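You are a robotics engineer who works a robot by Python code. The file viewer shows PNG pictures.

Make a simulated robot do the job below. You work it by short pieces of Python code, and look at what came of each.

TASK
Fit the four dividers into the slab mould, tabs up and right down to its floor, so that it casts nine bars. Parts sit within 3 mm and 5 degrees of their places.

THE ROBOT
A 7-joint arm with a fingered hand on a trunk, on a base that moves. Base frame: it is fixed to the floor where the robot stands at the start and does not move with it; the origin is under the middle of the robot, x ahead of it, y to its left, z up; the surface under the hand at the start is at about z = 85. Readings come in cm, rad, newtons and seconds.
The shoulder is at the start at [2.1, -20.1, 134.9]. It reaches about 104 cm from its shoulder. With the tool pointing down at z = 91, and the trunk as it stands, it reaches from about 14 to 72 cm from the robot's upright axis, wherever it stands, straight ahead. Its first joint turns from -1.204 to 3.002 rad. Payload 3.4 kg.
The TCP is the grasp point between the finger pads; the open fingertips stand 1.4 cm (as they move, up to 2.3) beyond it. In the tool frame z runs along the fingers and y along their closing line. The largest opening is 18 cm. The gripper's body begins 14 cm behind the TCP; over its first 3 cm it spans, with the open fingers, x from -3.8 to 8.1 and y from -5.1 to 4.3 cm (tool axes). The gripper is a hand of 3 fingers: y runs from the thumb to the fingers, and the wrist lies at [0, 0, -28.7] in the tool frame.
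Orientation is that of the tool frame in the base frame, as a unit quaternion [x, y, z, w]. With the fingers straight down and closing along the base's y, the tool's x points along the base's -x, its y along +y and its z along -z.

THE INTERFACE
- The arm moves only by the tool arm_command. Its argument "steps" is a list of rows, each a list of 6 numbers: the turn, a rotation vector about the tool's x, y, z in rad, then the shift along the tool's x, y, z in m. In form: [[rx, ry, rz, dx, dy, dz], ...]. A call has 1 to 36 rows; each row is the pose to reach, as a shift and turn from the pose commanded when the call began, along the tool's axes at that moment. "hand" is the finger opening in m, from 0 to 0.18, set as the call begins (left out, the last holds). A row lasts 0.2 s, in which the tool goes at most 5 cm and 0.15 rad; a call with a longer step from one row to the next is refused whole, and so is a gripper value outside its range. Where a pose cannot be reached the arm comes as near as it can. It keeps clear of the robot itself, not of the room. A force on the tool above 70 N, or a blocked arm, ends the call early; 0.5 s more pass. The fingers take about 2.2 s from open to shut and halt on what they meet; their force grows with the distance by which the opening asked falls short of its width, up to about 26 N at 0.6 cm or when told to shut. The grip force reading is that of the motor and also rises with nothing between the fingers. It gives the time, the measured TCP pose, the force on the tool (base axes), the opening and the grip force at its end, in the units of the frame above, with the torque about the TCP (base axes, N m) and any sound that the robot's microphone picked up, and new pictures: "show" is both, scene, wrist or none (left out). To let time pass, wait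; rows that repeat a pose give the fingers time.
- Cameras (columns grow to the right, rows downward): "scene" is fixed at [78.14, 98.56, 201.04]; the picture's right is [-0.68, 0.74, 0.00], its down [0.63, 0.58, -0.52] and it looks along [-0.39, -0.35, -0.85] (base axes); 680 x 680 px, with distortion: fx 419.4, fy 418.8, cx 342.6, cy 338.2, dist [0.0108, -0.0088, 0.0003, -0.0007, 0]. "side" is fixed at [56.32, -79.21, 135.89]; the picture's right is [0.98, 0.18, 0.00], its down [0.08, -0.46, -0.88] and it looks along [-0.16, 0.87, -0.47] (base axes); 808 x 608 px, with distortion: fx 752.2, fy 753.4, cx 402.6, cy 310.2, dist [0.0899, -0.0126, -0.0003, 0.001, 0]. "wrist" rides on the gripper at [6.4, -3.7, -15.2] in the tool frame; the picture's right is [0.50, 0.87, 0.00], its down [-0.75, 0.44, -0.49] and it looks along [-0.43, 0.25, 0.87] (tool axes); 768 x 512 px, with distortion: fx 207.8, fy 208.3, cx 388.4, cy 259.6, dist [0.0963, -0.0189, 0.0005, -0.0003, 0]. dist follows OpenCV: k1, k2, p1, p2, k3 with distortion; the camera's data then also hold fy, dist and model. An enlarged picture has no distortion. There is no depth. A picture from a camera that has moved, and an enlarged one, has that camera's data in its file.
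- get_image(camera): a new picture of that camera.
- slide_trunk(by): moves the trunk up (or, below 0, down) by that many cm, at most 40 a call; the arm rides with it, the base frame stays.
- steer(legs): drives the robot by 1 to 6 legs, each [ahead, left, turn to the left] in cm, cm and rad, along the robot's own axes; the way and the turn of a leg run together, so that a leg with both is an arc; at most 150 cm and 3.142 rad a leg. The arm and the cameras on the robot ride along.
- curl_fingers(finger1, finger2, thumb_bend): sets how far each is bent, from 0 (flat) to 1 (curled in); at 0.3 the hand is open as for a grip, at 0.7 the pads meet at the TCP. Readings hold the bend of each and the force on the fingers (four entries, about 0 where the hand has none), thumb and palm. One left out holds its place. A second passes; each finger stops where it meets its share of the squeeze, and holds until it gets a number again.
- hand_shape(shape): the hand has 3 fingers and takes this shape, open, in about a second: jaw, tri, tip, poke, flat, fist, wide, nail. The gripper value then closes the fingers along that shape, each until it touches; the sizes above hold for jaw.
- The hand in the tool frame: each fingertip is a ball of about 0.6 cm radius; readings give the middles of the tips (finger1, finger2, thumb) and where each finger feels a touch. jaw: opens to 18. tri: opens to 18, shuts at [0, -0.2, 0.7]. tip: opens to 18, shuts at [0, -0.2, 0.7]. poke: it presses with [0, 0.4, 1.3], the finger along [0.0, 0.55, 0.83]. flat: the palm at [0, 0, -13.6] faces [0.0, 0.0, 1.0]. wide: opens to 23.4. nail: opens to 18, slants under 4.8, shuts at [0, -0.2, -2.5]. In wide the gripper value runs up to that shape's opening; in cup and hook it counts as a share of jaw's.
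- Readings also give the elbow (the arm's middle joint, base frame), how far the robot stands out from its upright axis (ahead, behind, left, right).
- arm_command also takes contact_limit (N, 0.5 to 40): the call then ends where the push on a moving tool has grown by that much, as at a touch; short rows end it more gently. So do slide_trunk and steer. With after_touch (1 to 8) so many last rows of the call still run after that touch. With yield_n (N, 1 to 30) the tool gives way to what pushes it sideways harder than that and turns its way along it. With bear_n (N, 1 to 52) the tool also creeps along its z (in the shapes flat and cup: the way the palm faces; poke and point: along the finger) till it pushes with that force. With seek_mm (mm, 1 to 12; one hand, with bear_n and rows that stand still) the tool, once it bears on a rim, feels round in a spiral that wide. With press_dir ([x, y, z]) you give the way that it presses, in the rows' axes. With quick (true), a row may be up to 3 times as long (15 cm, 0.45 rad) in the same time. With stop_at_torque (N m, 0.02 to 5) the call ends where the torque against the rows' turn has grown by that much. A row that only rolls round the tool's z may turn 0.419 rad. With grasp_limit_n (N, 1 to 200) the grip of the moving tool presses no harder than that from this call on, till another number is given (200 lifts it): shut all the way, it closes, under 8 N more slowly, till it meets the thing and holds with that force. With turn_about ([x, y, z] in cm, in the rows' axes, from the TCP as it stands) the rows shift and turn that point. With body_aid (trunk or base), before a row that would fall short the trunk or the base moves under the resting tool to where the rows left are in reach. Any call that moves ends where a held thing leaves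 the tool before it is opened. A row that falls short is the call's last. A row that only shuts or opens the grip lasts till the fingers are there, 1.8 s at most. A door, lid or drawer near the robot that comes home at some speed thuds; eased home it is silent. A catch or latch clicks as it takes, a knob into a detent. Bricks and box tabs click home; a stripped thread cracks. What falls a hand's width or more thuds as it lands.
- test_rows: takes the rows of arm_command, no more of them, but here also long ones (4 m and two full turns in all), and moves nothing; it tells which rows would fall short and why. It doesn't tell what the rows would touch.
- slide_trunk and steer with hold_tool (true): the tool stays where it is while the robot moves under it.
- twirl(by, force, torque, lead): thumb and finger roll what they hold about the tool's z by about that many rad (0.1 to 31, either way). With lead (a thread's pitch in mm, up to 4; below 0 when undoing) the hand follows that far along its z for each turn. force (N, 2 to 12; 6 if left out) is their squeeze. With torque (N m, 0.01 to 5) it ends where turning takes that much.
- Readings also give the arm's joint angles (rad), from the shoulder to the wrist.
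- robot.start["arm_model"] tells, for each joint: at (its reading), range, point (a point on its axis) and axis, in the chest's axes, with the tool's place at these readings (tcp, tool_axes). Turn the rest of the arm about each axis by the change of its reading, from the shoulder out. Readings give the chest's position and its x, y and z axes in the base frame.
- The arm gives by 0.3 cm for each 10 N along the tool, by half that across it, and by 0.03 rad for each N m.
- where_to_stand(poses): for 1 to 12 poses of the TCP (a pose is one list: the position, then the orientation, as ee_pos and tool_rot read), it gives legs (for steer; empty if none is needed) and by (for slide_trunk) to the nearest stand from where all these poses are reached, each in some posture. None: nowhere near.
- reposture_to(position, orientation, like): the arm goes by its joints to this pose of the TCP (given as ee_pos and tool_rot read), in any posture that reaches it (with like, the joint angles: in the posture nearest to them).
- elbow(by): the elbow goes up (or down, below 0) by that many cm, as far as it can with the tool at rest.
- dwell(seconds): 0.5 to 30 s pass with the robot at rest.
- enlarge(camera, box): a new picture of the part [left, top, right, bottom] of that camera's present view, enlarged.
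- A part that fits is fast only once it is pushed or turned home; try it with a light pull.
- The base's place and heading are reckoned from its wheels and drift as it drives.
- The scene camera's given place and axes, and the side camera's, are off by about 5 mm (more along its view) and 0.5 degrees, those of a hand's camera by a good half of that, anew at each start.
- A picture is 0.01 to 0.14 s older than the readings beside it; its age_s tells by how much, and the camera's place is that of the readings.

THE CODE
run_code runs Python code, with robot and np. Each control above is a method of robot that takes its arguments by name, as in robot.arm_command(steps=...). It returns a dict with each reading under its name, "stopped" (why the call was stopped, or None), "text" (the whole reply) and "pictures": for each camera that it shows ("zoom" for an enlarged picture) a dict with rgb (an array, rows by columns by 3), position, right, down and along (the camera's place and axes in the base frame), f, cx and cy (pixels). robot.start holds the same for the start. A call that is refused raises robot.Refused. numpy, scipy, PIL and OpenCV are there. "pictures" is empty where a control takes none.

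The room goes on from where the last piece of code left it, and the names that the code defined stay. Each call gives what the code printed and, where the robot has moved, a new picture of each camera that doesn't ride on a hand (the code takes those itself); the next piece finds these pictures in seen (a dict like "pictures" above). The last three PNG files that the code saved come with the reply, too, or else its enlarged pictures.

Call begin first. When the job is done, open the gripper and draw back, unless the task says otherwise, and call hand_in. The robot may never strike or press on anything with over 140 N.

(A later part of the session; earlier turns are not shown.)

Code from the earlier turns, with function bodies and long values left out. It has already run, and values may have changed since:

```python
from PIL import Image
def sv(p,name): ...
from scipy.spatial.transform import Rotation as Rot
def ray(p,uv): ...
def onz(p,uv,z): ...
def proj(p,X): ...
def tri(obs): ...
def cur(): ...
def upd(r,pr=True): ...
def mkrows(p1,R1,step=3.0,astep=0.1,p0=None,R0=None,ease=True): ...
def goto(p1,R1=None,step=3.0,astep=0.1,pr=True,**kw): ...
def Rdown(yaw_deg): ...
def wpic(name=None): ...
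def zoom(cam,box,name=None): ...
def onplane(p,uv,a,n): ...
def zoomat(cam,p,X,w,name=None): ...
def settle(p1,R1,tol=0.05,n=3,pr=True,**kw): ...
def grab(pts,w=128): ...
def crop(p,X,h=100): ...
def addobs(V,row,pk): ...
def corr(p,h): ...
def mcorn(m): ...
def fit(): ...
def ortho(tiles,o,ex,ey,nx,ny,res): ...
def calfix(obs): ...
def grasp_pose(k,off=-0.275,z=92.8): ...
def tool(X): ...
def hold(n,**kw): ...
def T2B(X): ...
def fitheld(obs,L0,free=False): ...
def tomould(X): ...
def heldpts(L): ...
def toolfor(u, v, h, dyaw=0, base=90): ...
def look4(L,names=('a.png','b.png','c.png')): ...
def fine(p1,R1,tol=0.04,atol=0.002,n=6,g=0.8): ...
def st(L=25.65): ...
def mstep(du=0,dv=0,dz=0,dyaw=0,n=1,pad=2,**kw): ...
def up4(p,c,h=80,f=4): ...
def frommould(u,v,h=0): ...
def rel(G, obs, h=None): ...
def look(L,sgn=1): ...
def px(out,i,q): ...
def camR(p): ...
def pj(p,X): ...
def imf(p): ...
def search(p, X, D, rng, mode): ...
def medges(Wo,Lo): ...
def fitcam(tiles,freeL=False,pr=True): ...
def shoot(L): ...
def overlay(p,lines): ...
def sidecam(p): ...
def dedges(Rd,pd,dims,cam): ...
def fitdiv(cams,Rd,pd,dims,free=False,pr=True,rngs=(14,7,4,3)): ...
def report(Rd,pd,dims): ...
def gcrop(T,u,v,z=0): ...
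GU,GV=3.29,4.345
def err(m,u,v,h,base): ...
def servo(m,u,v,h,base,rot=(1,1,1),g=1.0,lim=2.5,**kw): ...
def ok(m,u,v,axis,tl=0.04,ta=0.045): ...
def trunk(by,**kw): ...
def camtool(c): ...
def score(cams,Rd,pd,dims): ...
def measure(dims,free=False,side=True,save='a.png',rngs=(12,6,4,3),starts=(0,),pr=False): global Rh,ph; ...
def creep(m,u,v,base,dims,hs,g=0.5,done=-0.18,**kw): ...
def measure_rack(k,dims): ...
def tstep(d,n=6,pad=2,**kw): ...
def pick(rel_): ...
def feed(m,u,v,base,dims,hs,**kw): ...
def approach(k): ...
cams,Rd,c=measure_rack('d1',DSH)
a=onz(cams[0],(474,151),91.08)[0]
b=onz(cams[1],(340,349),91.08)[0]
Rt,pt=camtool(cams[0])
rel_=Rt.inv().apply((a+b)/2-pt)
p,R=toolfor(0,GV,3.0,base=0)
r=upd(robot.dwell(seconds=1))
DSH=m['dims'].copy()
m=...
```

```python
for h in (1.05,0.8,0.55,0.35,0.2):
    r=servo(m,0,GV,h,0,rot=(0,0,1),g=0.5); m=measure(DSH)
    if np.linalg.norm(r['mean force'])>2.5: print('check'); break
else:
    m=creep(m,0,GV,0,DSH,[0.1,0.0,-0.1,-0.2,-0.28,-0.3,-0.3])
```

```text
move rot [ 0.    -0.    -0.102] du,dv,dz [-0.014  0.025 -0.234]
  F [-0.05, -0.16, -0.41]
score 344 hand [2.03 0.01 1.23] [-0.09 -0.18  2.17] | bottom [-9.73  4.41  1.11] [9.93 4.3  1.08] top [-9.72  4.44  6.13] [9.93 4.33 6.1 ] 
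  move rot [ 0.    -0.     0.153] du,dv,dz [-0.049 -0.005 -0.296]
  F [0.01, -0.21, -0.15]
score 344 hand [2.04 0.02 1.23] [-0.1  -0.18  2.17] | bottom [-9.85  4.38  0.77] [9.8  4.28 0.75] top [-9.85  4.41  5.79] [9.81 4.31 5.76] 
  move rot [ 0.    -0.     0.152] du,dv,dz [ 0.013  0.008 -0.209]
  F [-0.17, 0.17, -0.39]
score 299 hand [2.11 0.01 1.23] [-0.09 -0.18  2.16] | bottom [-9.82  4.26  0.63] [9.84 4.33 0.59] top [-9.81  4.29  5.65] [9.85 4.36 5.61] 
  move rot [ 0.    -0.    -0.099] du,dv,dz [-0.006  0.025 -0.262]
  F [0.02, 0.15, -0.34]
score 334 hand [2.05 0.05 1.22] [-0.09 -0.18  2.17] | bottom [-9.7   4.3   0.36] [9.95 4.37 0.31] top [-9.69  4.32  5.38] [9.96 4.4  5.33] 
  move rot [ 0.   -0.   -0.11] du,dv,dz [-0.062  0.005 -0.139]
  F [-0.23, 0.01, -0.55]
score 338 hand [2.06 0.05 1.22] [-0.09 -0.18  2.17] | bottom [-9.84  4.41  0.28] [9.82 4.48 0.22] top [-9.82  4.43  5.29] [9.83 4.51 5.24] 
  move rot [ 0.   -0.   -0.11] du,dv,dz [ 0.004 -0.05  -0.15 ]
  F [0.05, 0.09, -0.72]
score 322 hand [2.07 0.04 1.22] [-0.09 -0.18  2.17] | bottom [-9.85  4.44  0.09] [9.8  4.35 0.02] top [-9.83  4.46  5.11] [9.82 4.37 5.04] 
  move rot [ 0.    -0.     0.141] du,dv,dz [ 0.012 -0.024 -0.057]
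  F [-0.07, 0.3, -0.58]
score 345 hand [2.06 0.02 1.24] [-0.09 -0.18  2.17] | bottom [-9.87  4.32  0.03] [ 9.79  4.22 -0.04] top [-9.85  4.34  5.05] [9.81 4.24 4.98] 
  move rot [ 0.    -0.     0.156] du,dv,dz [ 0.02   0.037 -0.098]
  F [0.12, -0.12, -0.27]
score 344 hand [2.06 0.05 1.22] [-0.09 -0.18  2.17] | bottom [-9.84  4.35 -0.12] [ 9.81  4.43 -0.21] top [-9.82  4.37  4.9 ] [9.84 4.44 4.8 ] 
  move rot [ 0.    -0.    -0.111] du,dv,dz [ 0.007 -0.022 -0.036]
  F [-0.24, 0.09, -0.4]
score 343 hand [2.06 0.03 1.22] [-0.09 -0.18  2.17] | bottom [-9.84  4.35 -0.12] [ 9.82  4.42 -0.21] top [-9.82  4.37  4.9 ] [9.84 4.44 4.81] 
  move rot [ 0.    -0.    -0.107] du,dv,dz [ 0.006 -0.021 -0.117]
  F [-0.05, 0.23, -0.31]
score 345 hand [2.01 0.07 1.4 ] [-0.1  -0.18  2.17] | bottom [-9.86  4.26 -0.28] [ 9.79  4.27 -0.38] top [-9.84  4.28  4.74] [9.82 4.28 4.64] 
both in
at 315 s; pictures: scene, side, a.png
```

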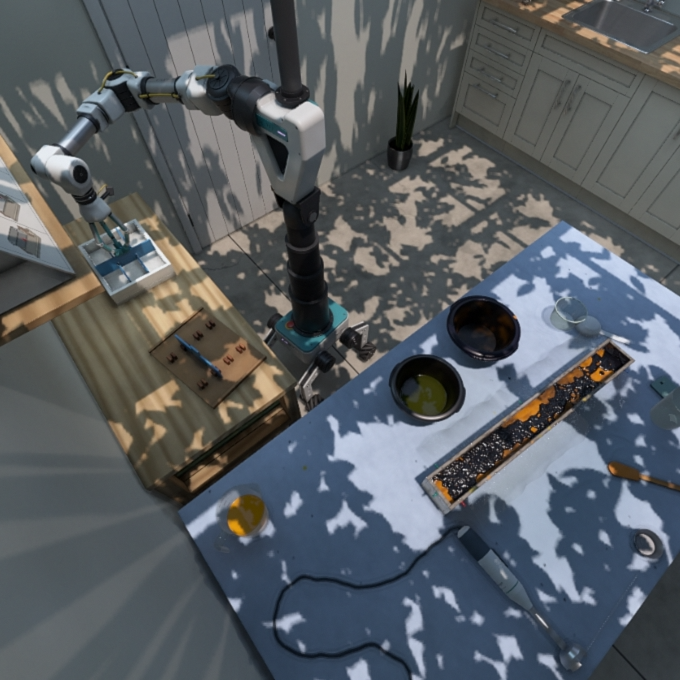

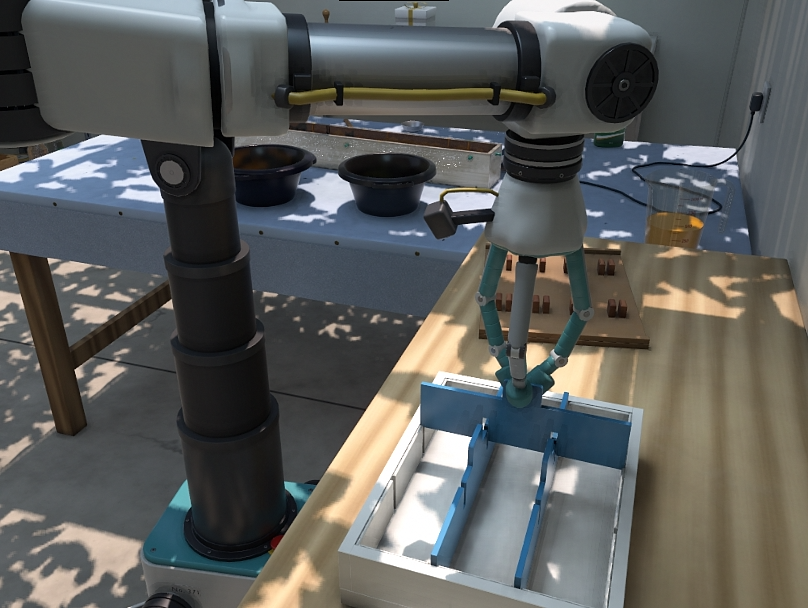

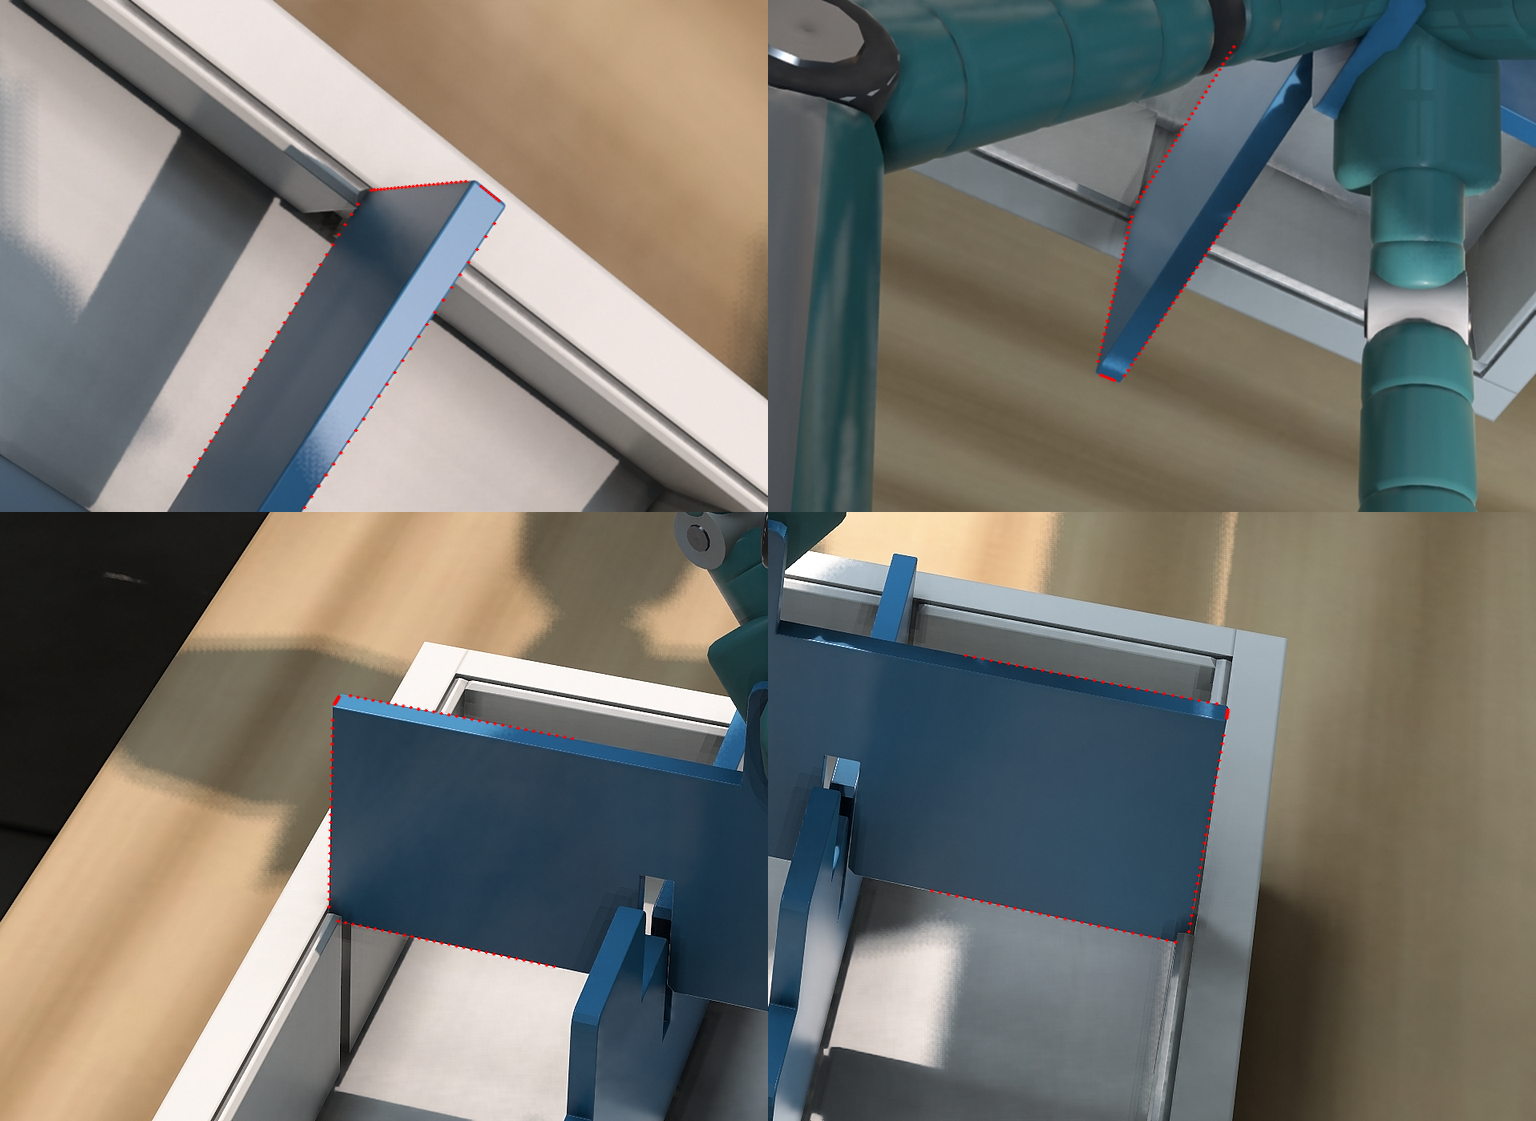

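```python
m=feed(m,0,GV,0,DSH,(-0.55,-0.9,-1.3,-1.55,-1.8,-2.3,-3.0,-3.6))
```

```text
move rot [ 0. -0. -0.] du,dv,dz [ 0.014  0.03  -0.222]
  F [-0.09, -0.03, -0.49]
score 350 hand [2.08 0.05 1.26] [-0.09 -0.18  2.17] | bottom [-9.77  4.29 -0.5 ] [ 9.89  4.35 -0.6 ] top [-9.74  4.31  4.51] [9.91 4.37 4.42] 
  move rot [ 0. -0. -0.] du,dv,dz [-0.024  0.01  -0.348]
  F [0.39, 0.09, -0.17]
score 344 hand [2.13 0.05 1.35] [-0.09 -0.18  2.17] | bottom [-9.88  4.38 -0.67] [ 9.78  4.41 -0.76] top [-9.85  4.41  4.35] [9.8  4.43 4.25] 
  move rot [ 0. -0. -0.] du,dv,dz [ 0.021 -0.02  -0.586]
  F [0.06, 0.11, -0.47]
score 345 hand [2.11 0.01 1.29] [-0.09 -0.18  2.17] | bottom [-9.82  4.32 -1.33] [ 9.83  4.37 -1.42] top [-9.8   4.34  3.68] [9.86 4.39 3.6 ] 
  move rot [ 0. -0. -0.] du,dv,dz [-0.003  0.002 -0.173]
  F [0.01, 0.04, -0.78]
score 345 hand [2.12 0.04 1.27] [-0.09 -0.18  2.17] | bottom [-9.85  4.33 -1.49] [ 9.81  4.38 -1.59] top [-9.82  4.35  3.53] [9.83 4.4  3.43] 
  move rot [ 0. -0. -0.] du,dv,dz [ 0.007 -0.004 -0.26 ]
  F [-0.01, -0.06, -0.52]
score 349 hand [1.88 0.23 1.18] [-0.08 -0.17  2.17] | bottom [-9.78  4.27 -1.77] [ 9.87  4.36 -1.94] top [-9.74  4.27  3.25] [9.91 4.36 3.08] 
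  move rot [-0. -0. -0.] du,dv,dz [-0.017  0.013 -0.448]
  F [-0.1, -0.15, -0.29]
score 340 hand [2.13 0.01 1.29] [-0.09 -0.18  2.17] | bottom [-9.83  4.3  -2.32] [ 9.83  4.35 -2.42] top [-9.8   4.33  2.7 ] [9.85 4.37 2.6 ] 
  move rot [ 0. -0. -0.] du,dv,dz [-0.001  0.007 -0.63 ]
  F [0.14, 0.16, -0.53]
score 335 hand [ 2.18 -0.23  1.4 ] [-0.09 -0.19  2.16] | bottom [-9.88  4.38 -3.01] [ 9.78  4.39 -3.02] top [-9.88  4.41  2.01] [9.78 4.42 1.99] 
  move rot [ 0. -0. -0.] du,dv,dz [ 0.021 -0.016 -0.583]
  F [-0.3, -0.25, -0.53]
score 322 hand [ 2.8  -0.01  1.44] [-0.08 -0.2   2.17] | bottom [-9.88  4.36 -3.54] [ 9.78  4.35 -3.63] top [-9.86  4.44  1.48] [9.8  4.43 1.39]
at 332 s; pictures: scene, side, a.png
```

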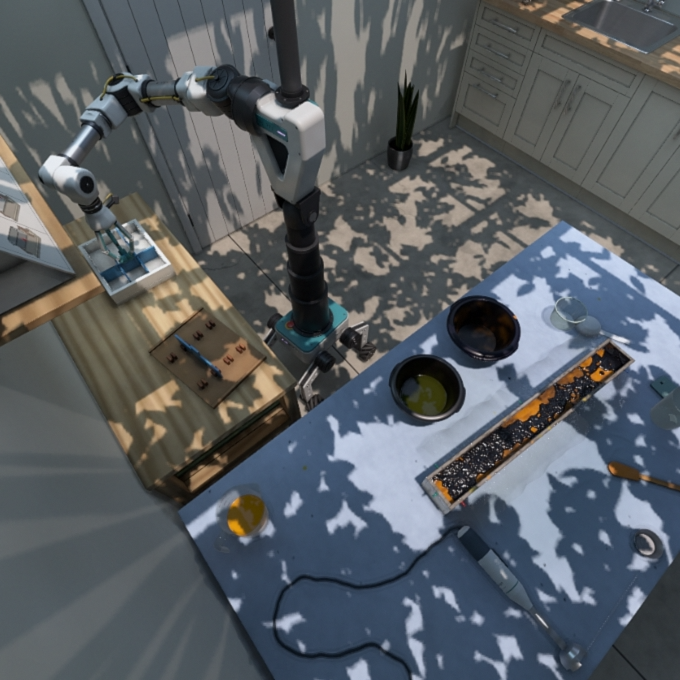

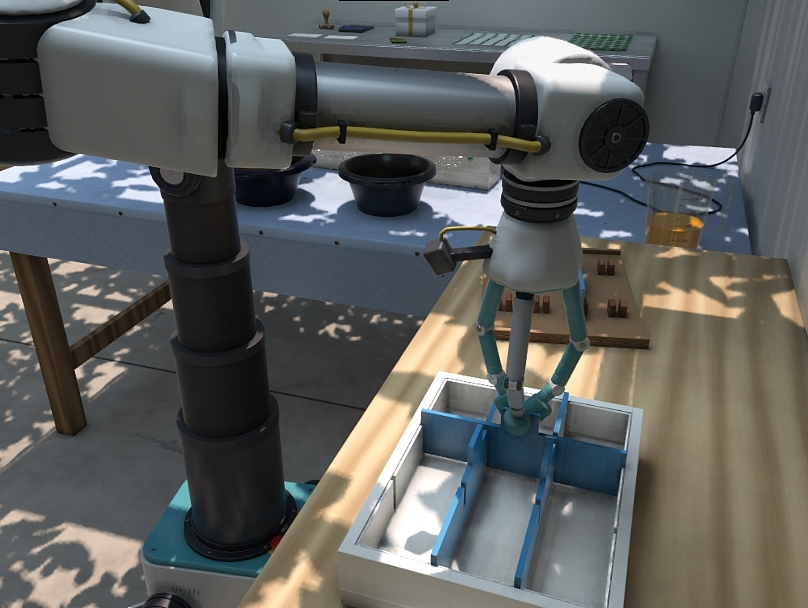

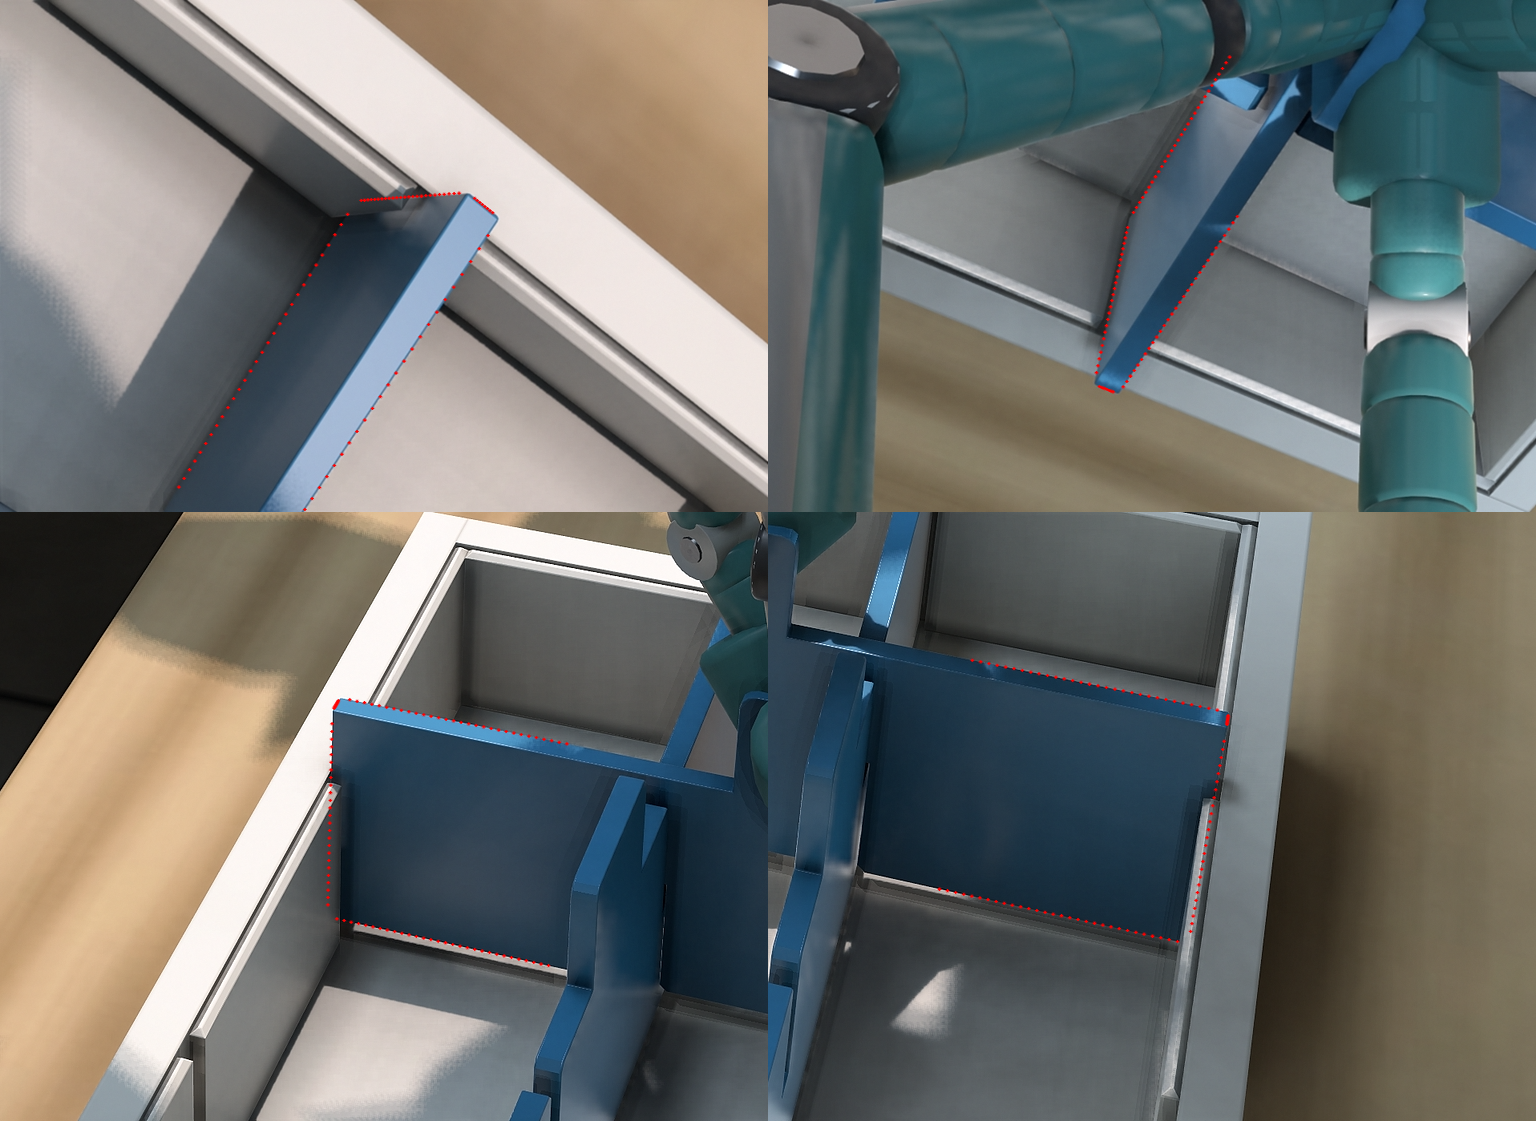

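```python
r=mstep(dz=-1.2,n=12,contact_limit=4);upd(r)
r=upd(robot.dwell(seconds=1));print(r['mean force'])
m=measure(DSH,save='b.png')
if max(m['P'][0,2],m['P'][1,2])<-3.9:
    r=hold(6,hand=0.026); print(r['finger forces'])
    r=mstep(dz=4.0,n=8,contact_limit=4);upd(r)
    if not r['stopped']:
        p,R=cur(); goto([p[0],p[1],102],R,step=1.5)
        rel_=approach('d3')
        cams,Rd,c=measure_rack('d3',DSH)
        Image.fromarray(np.hstack([c_['rgb'] for c_ in cams]).astype(np.uint8)).save('a.png')
```

```text
t 334.2 pos [56.53, -19.54, 94.13] rot [0.066, 0.998, 0.017, -0.002] F [0.8, -0.2, 0.6] T [-0.02, 0.03, -0.01] gap 0.4 gf 25.9 stop stopped in row 10: the force on the tool changed by as much as was asked; the commanded pose now lies on the row's line, as far along as the tool got
t 335.2 pos [56.29, -19.51, 94.07] rot [0.066, 0.998, 0.017, -0.002] F [0.1, -0.1, 1.3] T [0.03, -0.03, -0.01] gap 0.4 gf 25.7 stop None
[0.52, -0.3, 1.39]
score 312 hand [ 2.32 -0.24  1.47] [-0.1  -0.18  2.14] | bottom [-9.88  4.35 -4.01] [ 9.77  4.34 -4.02] top [-9.88  4.39  1.01] [9.78 4.37 1.  ] 
t 337.4 pos [56.29, -19.51, 94.03] rot [0.066, 0.998, 0.017, -0.002] F [0.0, -0.1, 0.1] T [0.03, -0.02, 0.0] gap 2.59 gf 0.1 stop None
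[0.0, 0.1, 0.1, 0.0, 0.0, 0.1]
t 339.6 pos [56.41, -19.51, 98.1] rot [0.069, 0.997, 0.018, -0.002] F [0.1, 0.0, 0.0] T [0.0, 0.01, -0.01] gap 2.59 gf 0.1 stop None
t 340.8 pos [56.24, -19.64, 101.94] rot [0.069, 0.997, 0.018, -0.002] F [0.6, 0.3, 0.5] T [0.01, 0.01, 0.01] gap 2.59 gf 0.1 stop None
t 347.7 pos [62.75, 25.61, 96.0] rot [0.725, -0.689, 0.003, 0.0] F [-0.8, 0.1, -0.3] T [0.0, -0.02, 0.0] gap 3.15 gf 0.1 stop None
t 348.7 pos [62.74, 25.61, 96.01] rot [0.725, -0.689, 0.003, 0.0] F [0.2, 0.0, -0.4] T [-0.02, 0.02, 0.0] gap 3.15 gf 0.1 stop None
div dims [19.459  0.484  4.967] n [(0, 0, 30), (0, 1, 11), (0, 2, 8), (1, 4, 30), (1, 5, 16), (1, 6, 8), (1, 7, 1)] med 0.14 p90 0.74
in tool [-2.662 10.643 -1.944] [-0.265 -0.622  3.492]
at 349 s; pictures: scene, side, b.png, a.png
```

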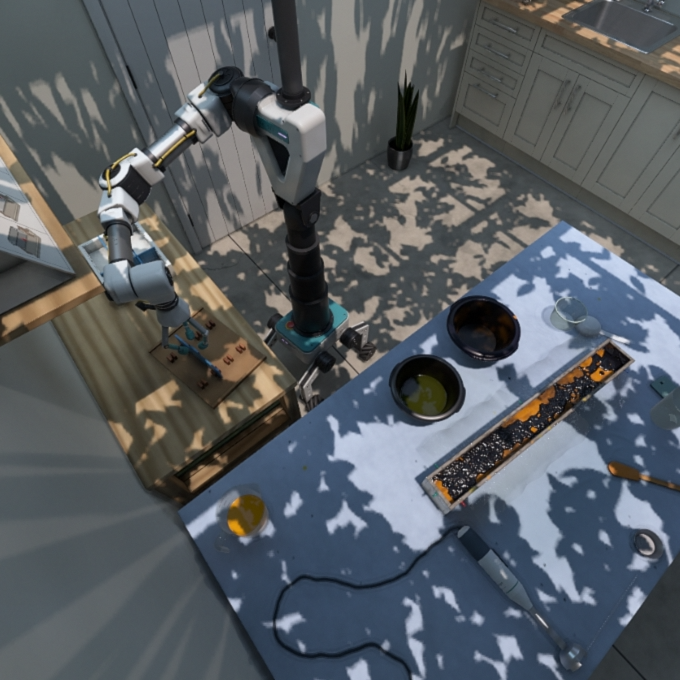

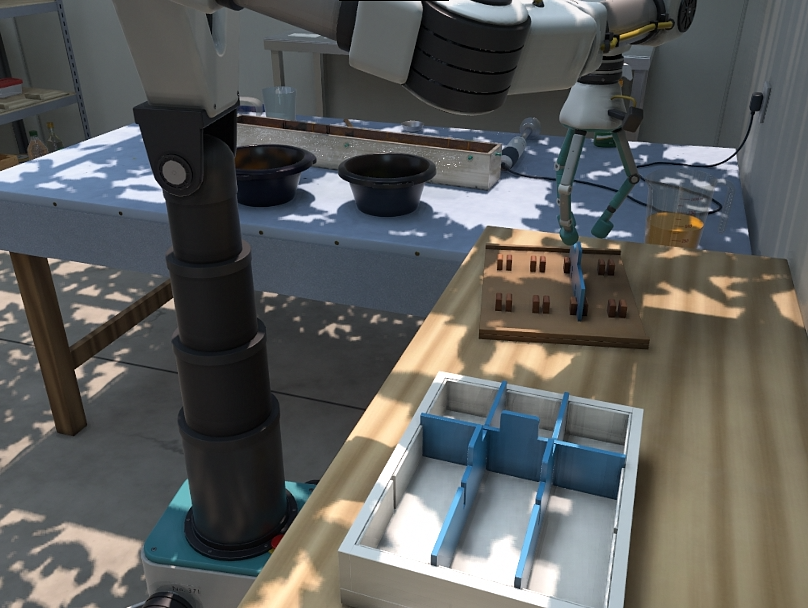

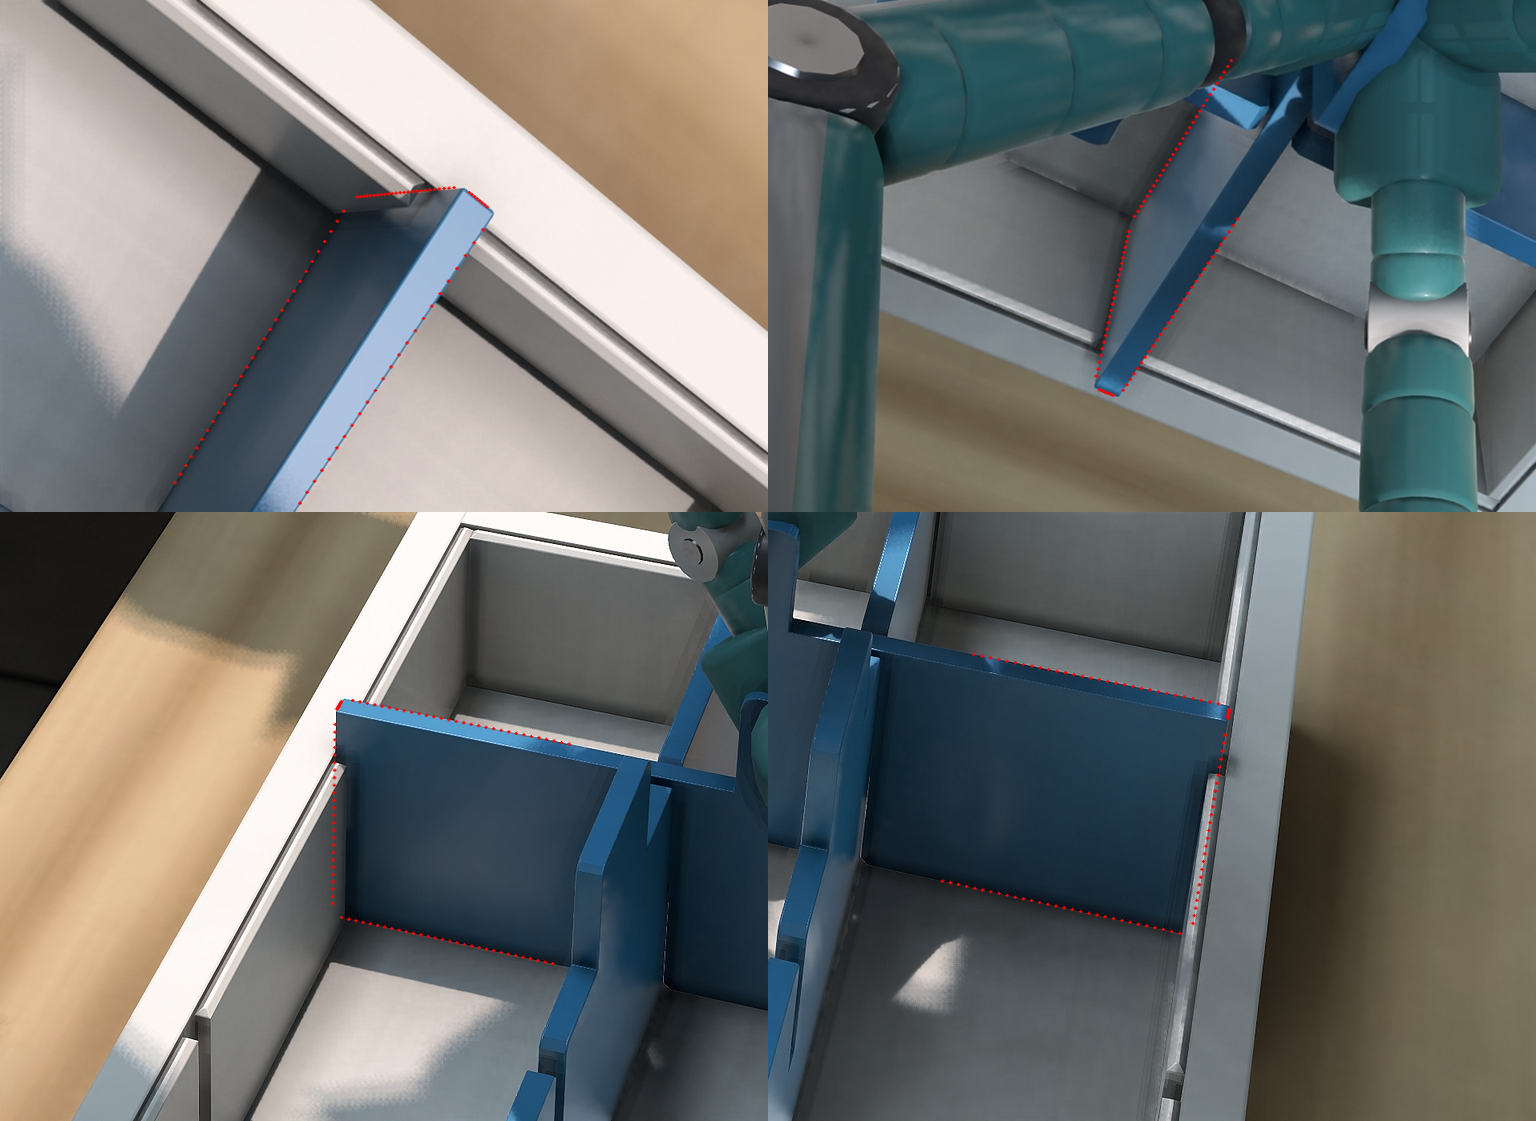

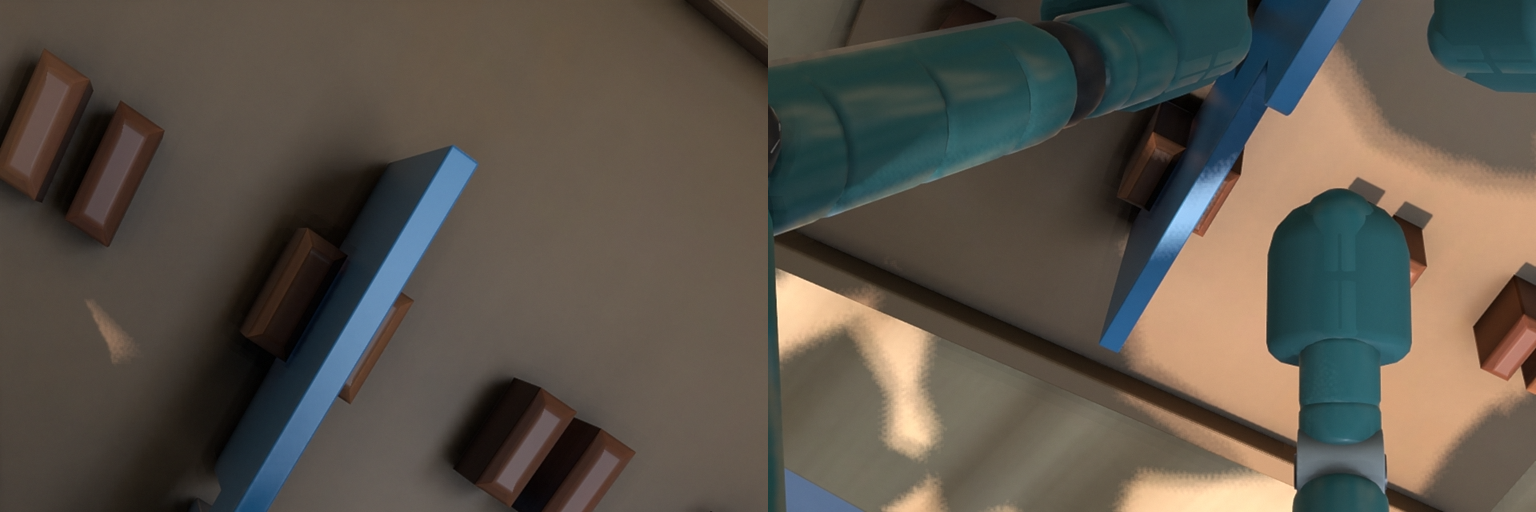

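```python
a=onz(cams[0],(466,153),91.08)[0];b=onz(cams[1],(341,349),91.08)[0]
Rt,pt=camtool(cams[0]); rel_=Rt.inv().apply((a+b)/2-pt); print(np.linalg.norm(a-b),rel_,Rt.inv().apply(a-b))
if abs(rel_[0])<0.5 and abs(rel_[1]+0.3)<0.4 and pick(rel_+[0,0,-0.05]):
    p,R=cur(); goto([p[0]-1,p[1]-2,103.5],R,step=1.5,pr=False)
    Rh,ph=Rot.from_rotvec(np.radians([1.0,0.0,0.0])),np.array([0,-0.2,2.0])
    p,R=toolfor(0,-GV,3.8,base=180)
    goto([p[0],p[1],103.5],R,step=2,astep=0.06,pr=False); goto(p,R,step=1); r=upd(robot.dwell(seconds=1)); print(r['joint angles'])
    m=measure(DSH,rngs=(30,20,12,6,4,3),starts=(0,-1,1))
```

```text
19.432999545237045 [ 0.135 -0.291  5.018] [19.433 -0.028  0.083]
t 350.9 pos [62.79, 25.34, 92.71] rot [0.725, -0.689, 0.003, 0.0] F [0.1, 0.2, 0.7] T [-0.03, 0.01, 0.02] gap 3.15 gf 0.0 stop None
t 352.3 pos [62.78, 25.35, 92.71] rot [0.725, -0.689, 0.003, 0.0] F [-0.2, 0.3, 0.4] T [0.02, 0.0, 0.01] gap 1.81 gf 0.1 stop None
t 354.8 pos [62.78, 25.35, 92.69] rot [0.725, -0.689, 0.003, 0.0] F [-0.6, -0.3, 0.0] T [0.01, 0.0, -0.01] gap 0.53 gf 25.6 stop None
[[0.41, 0.51, 0.59], [-0.25, 0.49, 0.59], [0.01, -0.68, 0.67]] [0.1, 0.1, 0.0, 0.0, 26.1, 0.1]
t 356.9 pos [62.77, 25.26, 93.82] rot [0.725, -0.689, -0.002, -0.001] F [-0.1, 0.5, -0.9] T [-0.02, -0.07, -0.01] gap 0.53 gf 25.9 stop None
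t 359.4 pos [62.8, 25.33, 101.66] rot [0.725, -0.689, -0.002, -0.001] F [0.0, 0.5, -1.3] T [0.01, 0.01, -0.01] gap 0.53 gf 26.4 stop None
t 360.4 pos [62.78, 25.34, 101.65] rot [0.725, -0.689, -0.002, -0.001] F [0.4, -0.1, -0.1] T [0.01, 0.0, -0.01] gap 0.53 gf 26.3 stop None
[0.09, 0.05, -0.58] [[0.41, 0.51, 0.59], [-0.25, 0.49, 0.59], [0.01, -0.68, 0.67]]
t 369.1 pos [55.28, -28.39, 101.72] rot [0.997, -0.08, 0.0, 0.008] F [-0.2, 0.7, 0.2] T [0.01, 0.0, 0.0] gap 0.52 gf 26.2 stop None
t 370.1 pos [55.33, -28.37, 101.74] rot [0.997, -0.08, 0.001, 0.008] F [-0.6, 0.4, -0.7] T [0.01, 0.01, 0.04] gap 0.52 gf 26.2 stop None
[1.246, 1.37, -1.307, 1.644, -1.662, 1.522, -1.138]
score 384 hand [ 1.73  0.14 -1.44] [-0.04 -0.16  1.75] | bottom [ 9.95 -4.08  4.17] [-9.7  -4.49  4.06] top [ 9.93 -4.15  9.18] [-9.73 -4.56  9.08]
at 370 s; pictures: scene, side, a.png
```

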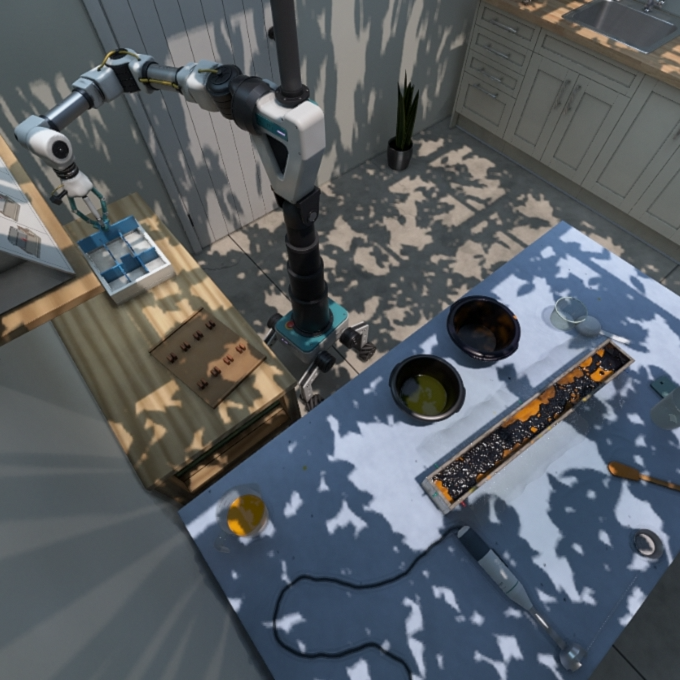

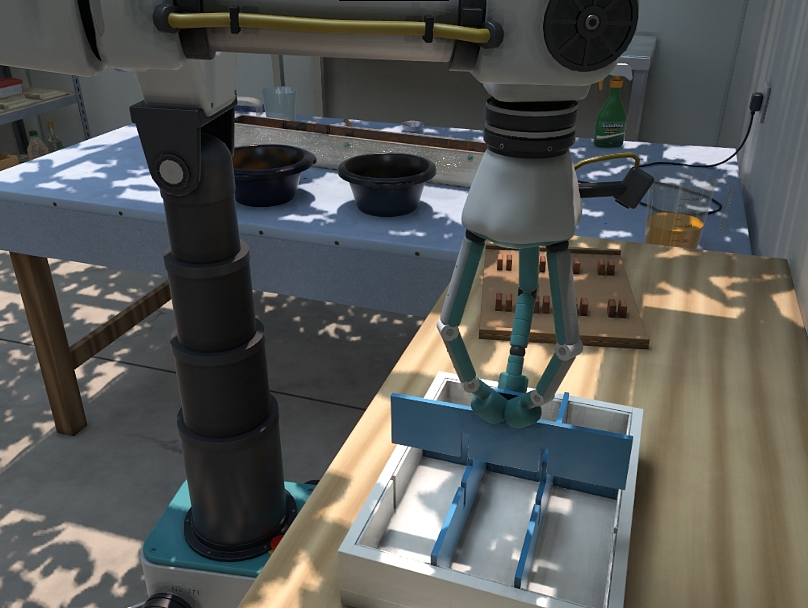

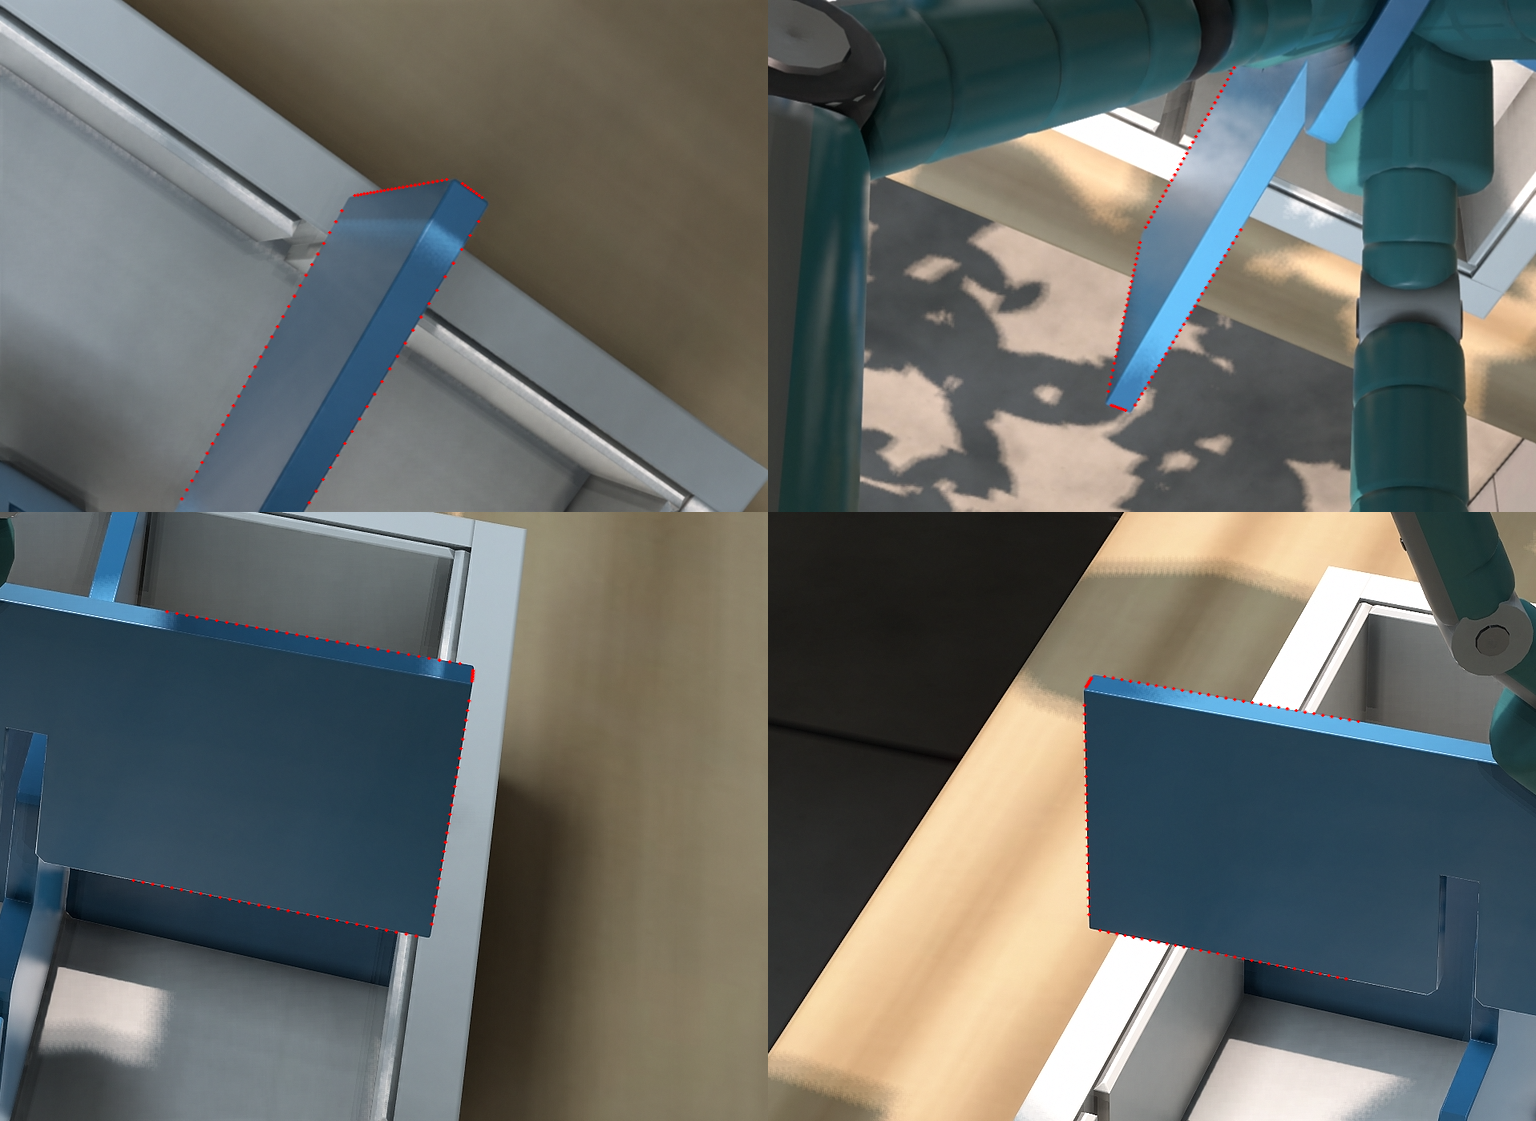

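```python
good=True
for h,g,rot in ((2.8,0.9,(1,1,1)),(2.0,0.7,(1,1,1)),(1.5,0.6,(0,0,1)),(1.25,0.5,(0,0,1)),(1.05,0.5,(0,0,1)),(0.8,0.5,(0,0,1)),(0.55,0.5,(0,0,1)),(0.35,0.5,(0,0,1)),(0.2,0.5,(0,0,1))):
    r=servo(m,0,-GV,h,180,rot=rot,g=g); m=measure(DSH)
    if np.linalg.norm(r['mean force'])>2.5 or m['score']<200: print('check'); good=False; break
if good: m=creep(m,0,-GV,180,DSH,[0.1,0.0,-0.1,-0.2,-0.28,-0.3,-0.3])
```

```text
move rot [-0.723  0.386 -1.083] du,dv,dz [-0.112 -0.057 -1.313]
  F [0.16, -0.22, -0.66]
score 383 hand [ 1.8   0.18 -1.45] [-0.04 -0.16  1.74] | bottom [ 9.87 -4.36  2.83] [-9.79 -4.41  2.84] top [ 9.87 -4.34  7.85] [-9.78 -4.39  7.86] 
  move rot [ 0.124 -0.038 -0.109] du,dv,dz [-0.029  0.027 -0.838]
  F [-0.18, 0.08, -0.58]
score 386 hand [ 1.81  0.18 -1.46] [-0.04 -0.16  1.74] | bottom [ 9.82 -4.31  2.15] [-9.84 -4.36  2.16] top [ 9.82 -4.3   7.16] [-9.84 -4.35  7.17] 
  move rot [ 0.   -0.   -0.09] du,dv,dz [ 0.007 -0.005 -0.651]
  F [0.1, -0.13, -0.32]
score 389 hand [ 1.78  0.19 -1.47] [-0.04 -0.17  1.74] | bottom [ 9.83 -4.35  1.51] [-9.82 -4.41  1.51] top [ 9.83 -4.33  6.53] [-9.82 -4.39  6.53] 
  move rot [ 0.    -0.    -0.081] du,dv,dz [-0.002  0.016 -0.263]
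  F [0.3, -0.25, -0.6]
score 380 hand [ 1.8   0.17 -1.48] [-0.04 -0.16  1.75] | bottom [ 9.8  -4.33  1.23] [-9.85 -4.38  1.24] top [ 9.81 -4.3   6.25] [-9.85 -4.36  6.25] 
  move rot [ 0.    -0.    -0.084] du,dv,dz [ 0.012  0.005 -0.182]
  F [-0.12, 0.05, -0.26]
score 381 hand [ 1.79  0.2  -1.48] [-0.04 -0.17  1.74] | bottom [ 9.73 -4.28  0.98] [-9.92 -4.33  0.98] top [ 9.73 -4.26  5.99] [-9.92 -4.31  5.99] 
  move rot [ 0.   -0.   -0.08] du,dv,dz [ 0.048 -0.02  -0.176]
  F [-0.08, 0.08, -0.43]
score 388 hand [ 1.8   0.2  -1.48] [-0.04 -0.16  1.74] | bottom [ 9.93 -4.4   0.8 ] [-9.73 -4.29  0.82] top [ 9.93 -4.39  5.81] [-9.72 -4.27  5.84] 
  move rot [ 0.    -0.     0.172] du,dv,dz [-0.05  -0.    -0.257]
  F [-0.03, 0.15, -0.55]
score 384 hand [ 1.8   0.27 -1.48] [-0.04 -0.16  1.74] | bottom [ 9.76 -4.4   0.6 ] [-9.9  -4.28  0.6 ] top [ 9.75 -4.38  5.62] [-9.9  -4.26  5.61] 
  move rot [ 0.    -0.     0.173] du,dv,dz [ 0.036 -0.005 -0.248]
  F [-0.16, -0.36, -0.18]
score 369 hand [ 1.82  0.22 -1.49] [-0.04 -0.16  1.74] | bottom [ 9.79 -4.34  0.29] [-9.86 -4.4   0.33] top [ 9.81 -4.33  5.31] [-9.85 -4.39  5.35] 
  move rot [ 0.    -0.    -0.084] du,dv,dz [ 0.016  0.011 -0.113]
  F [-0.08, 0.07, -0.53]
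score 381 hand [ 1.83  0.2  -1.5 ] [-0.04 -0.16  1.75] | bottom [ 9.8  -4.22  0.15] [-9.85 -4.28  0.19] top [ 9.81 -4.21  5.17] [-9.84 -4.27  5.21] 
  move rot [ 0.    -0.    -0.085] du,dv,dz [ 0.013 -0.049 -0.072]
  F [-0.24, -0.08, -0.63]
score 373 hand [ 1.82  0.19 -1.5 ] [-0.04 -0.16  1.74] | bottom [ 9.85 -4.26  0.08] [-9.8  -4.33  0.13] top [ 9.86 -4.25  5.1 ] [-9.79 -4.31  5.15] 
  move rot [ 0.    -0.    -0.092] du,dv,dz [-0.012 -0.026 -0.106]
  F [-0.23, 0.27, -0.34]
score 380 hand [ 1.8   0.18 -1.49] [-0.04 -0.17  1.73] | bottom [ 9.9  -4.4  -0.03] [-9.76 -4.46  0.02] top [ 9.91 -4.4   4.99] [-9.74 -4.46  5.04] 
  move rot [ 0.    -0.    -0.089] du,dv,dz [-0.036  0.044 -0.097]
  F [0.0, 0.3, -0.62]
score 382 hand [ 1.82  0.18 -1.5 ] [-0.04 -0.16  1.74] | bottom [ 9.78 -4.39 -0.11] [-9.87 -4.28 -0.05] top [ 9.8  -4.39  4.9 ] [-9.86 -4.28  4.97] 
  move rot [ 0.   -0.    0.16] du,dv,dz [ 0.023 -0.003 -0.121]
  F [0.18, -0.25, -0.8]
score 382 hand [ 1.82  0.16 -1.49] [-0.04 -0.16  1.74] | bottom [ 9.83 -4.44 -0.18] [-9.82 -4.33 -0.11] top [ 9.85 -4.43  4.84] [-9.8  -4.32  4.91] 
  move rot [-0.    -0.     0.159] du,dv,dz [-0.003  0.018 -0.134]
  F [0.0, -0.1, -0.4]
score 379 hand [ 1.81  0.16 -1.49] [-0.04 -0.17  1.73] | bottom [ 9.8  -4.33 -0.36] [-9.86 -4.39 -0.27] top [ 9.82 -4.33  4.66] [-9.84 -4.4   4.74] 
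both in
at 399 s; pictures: scene, side, a.png
```

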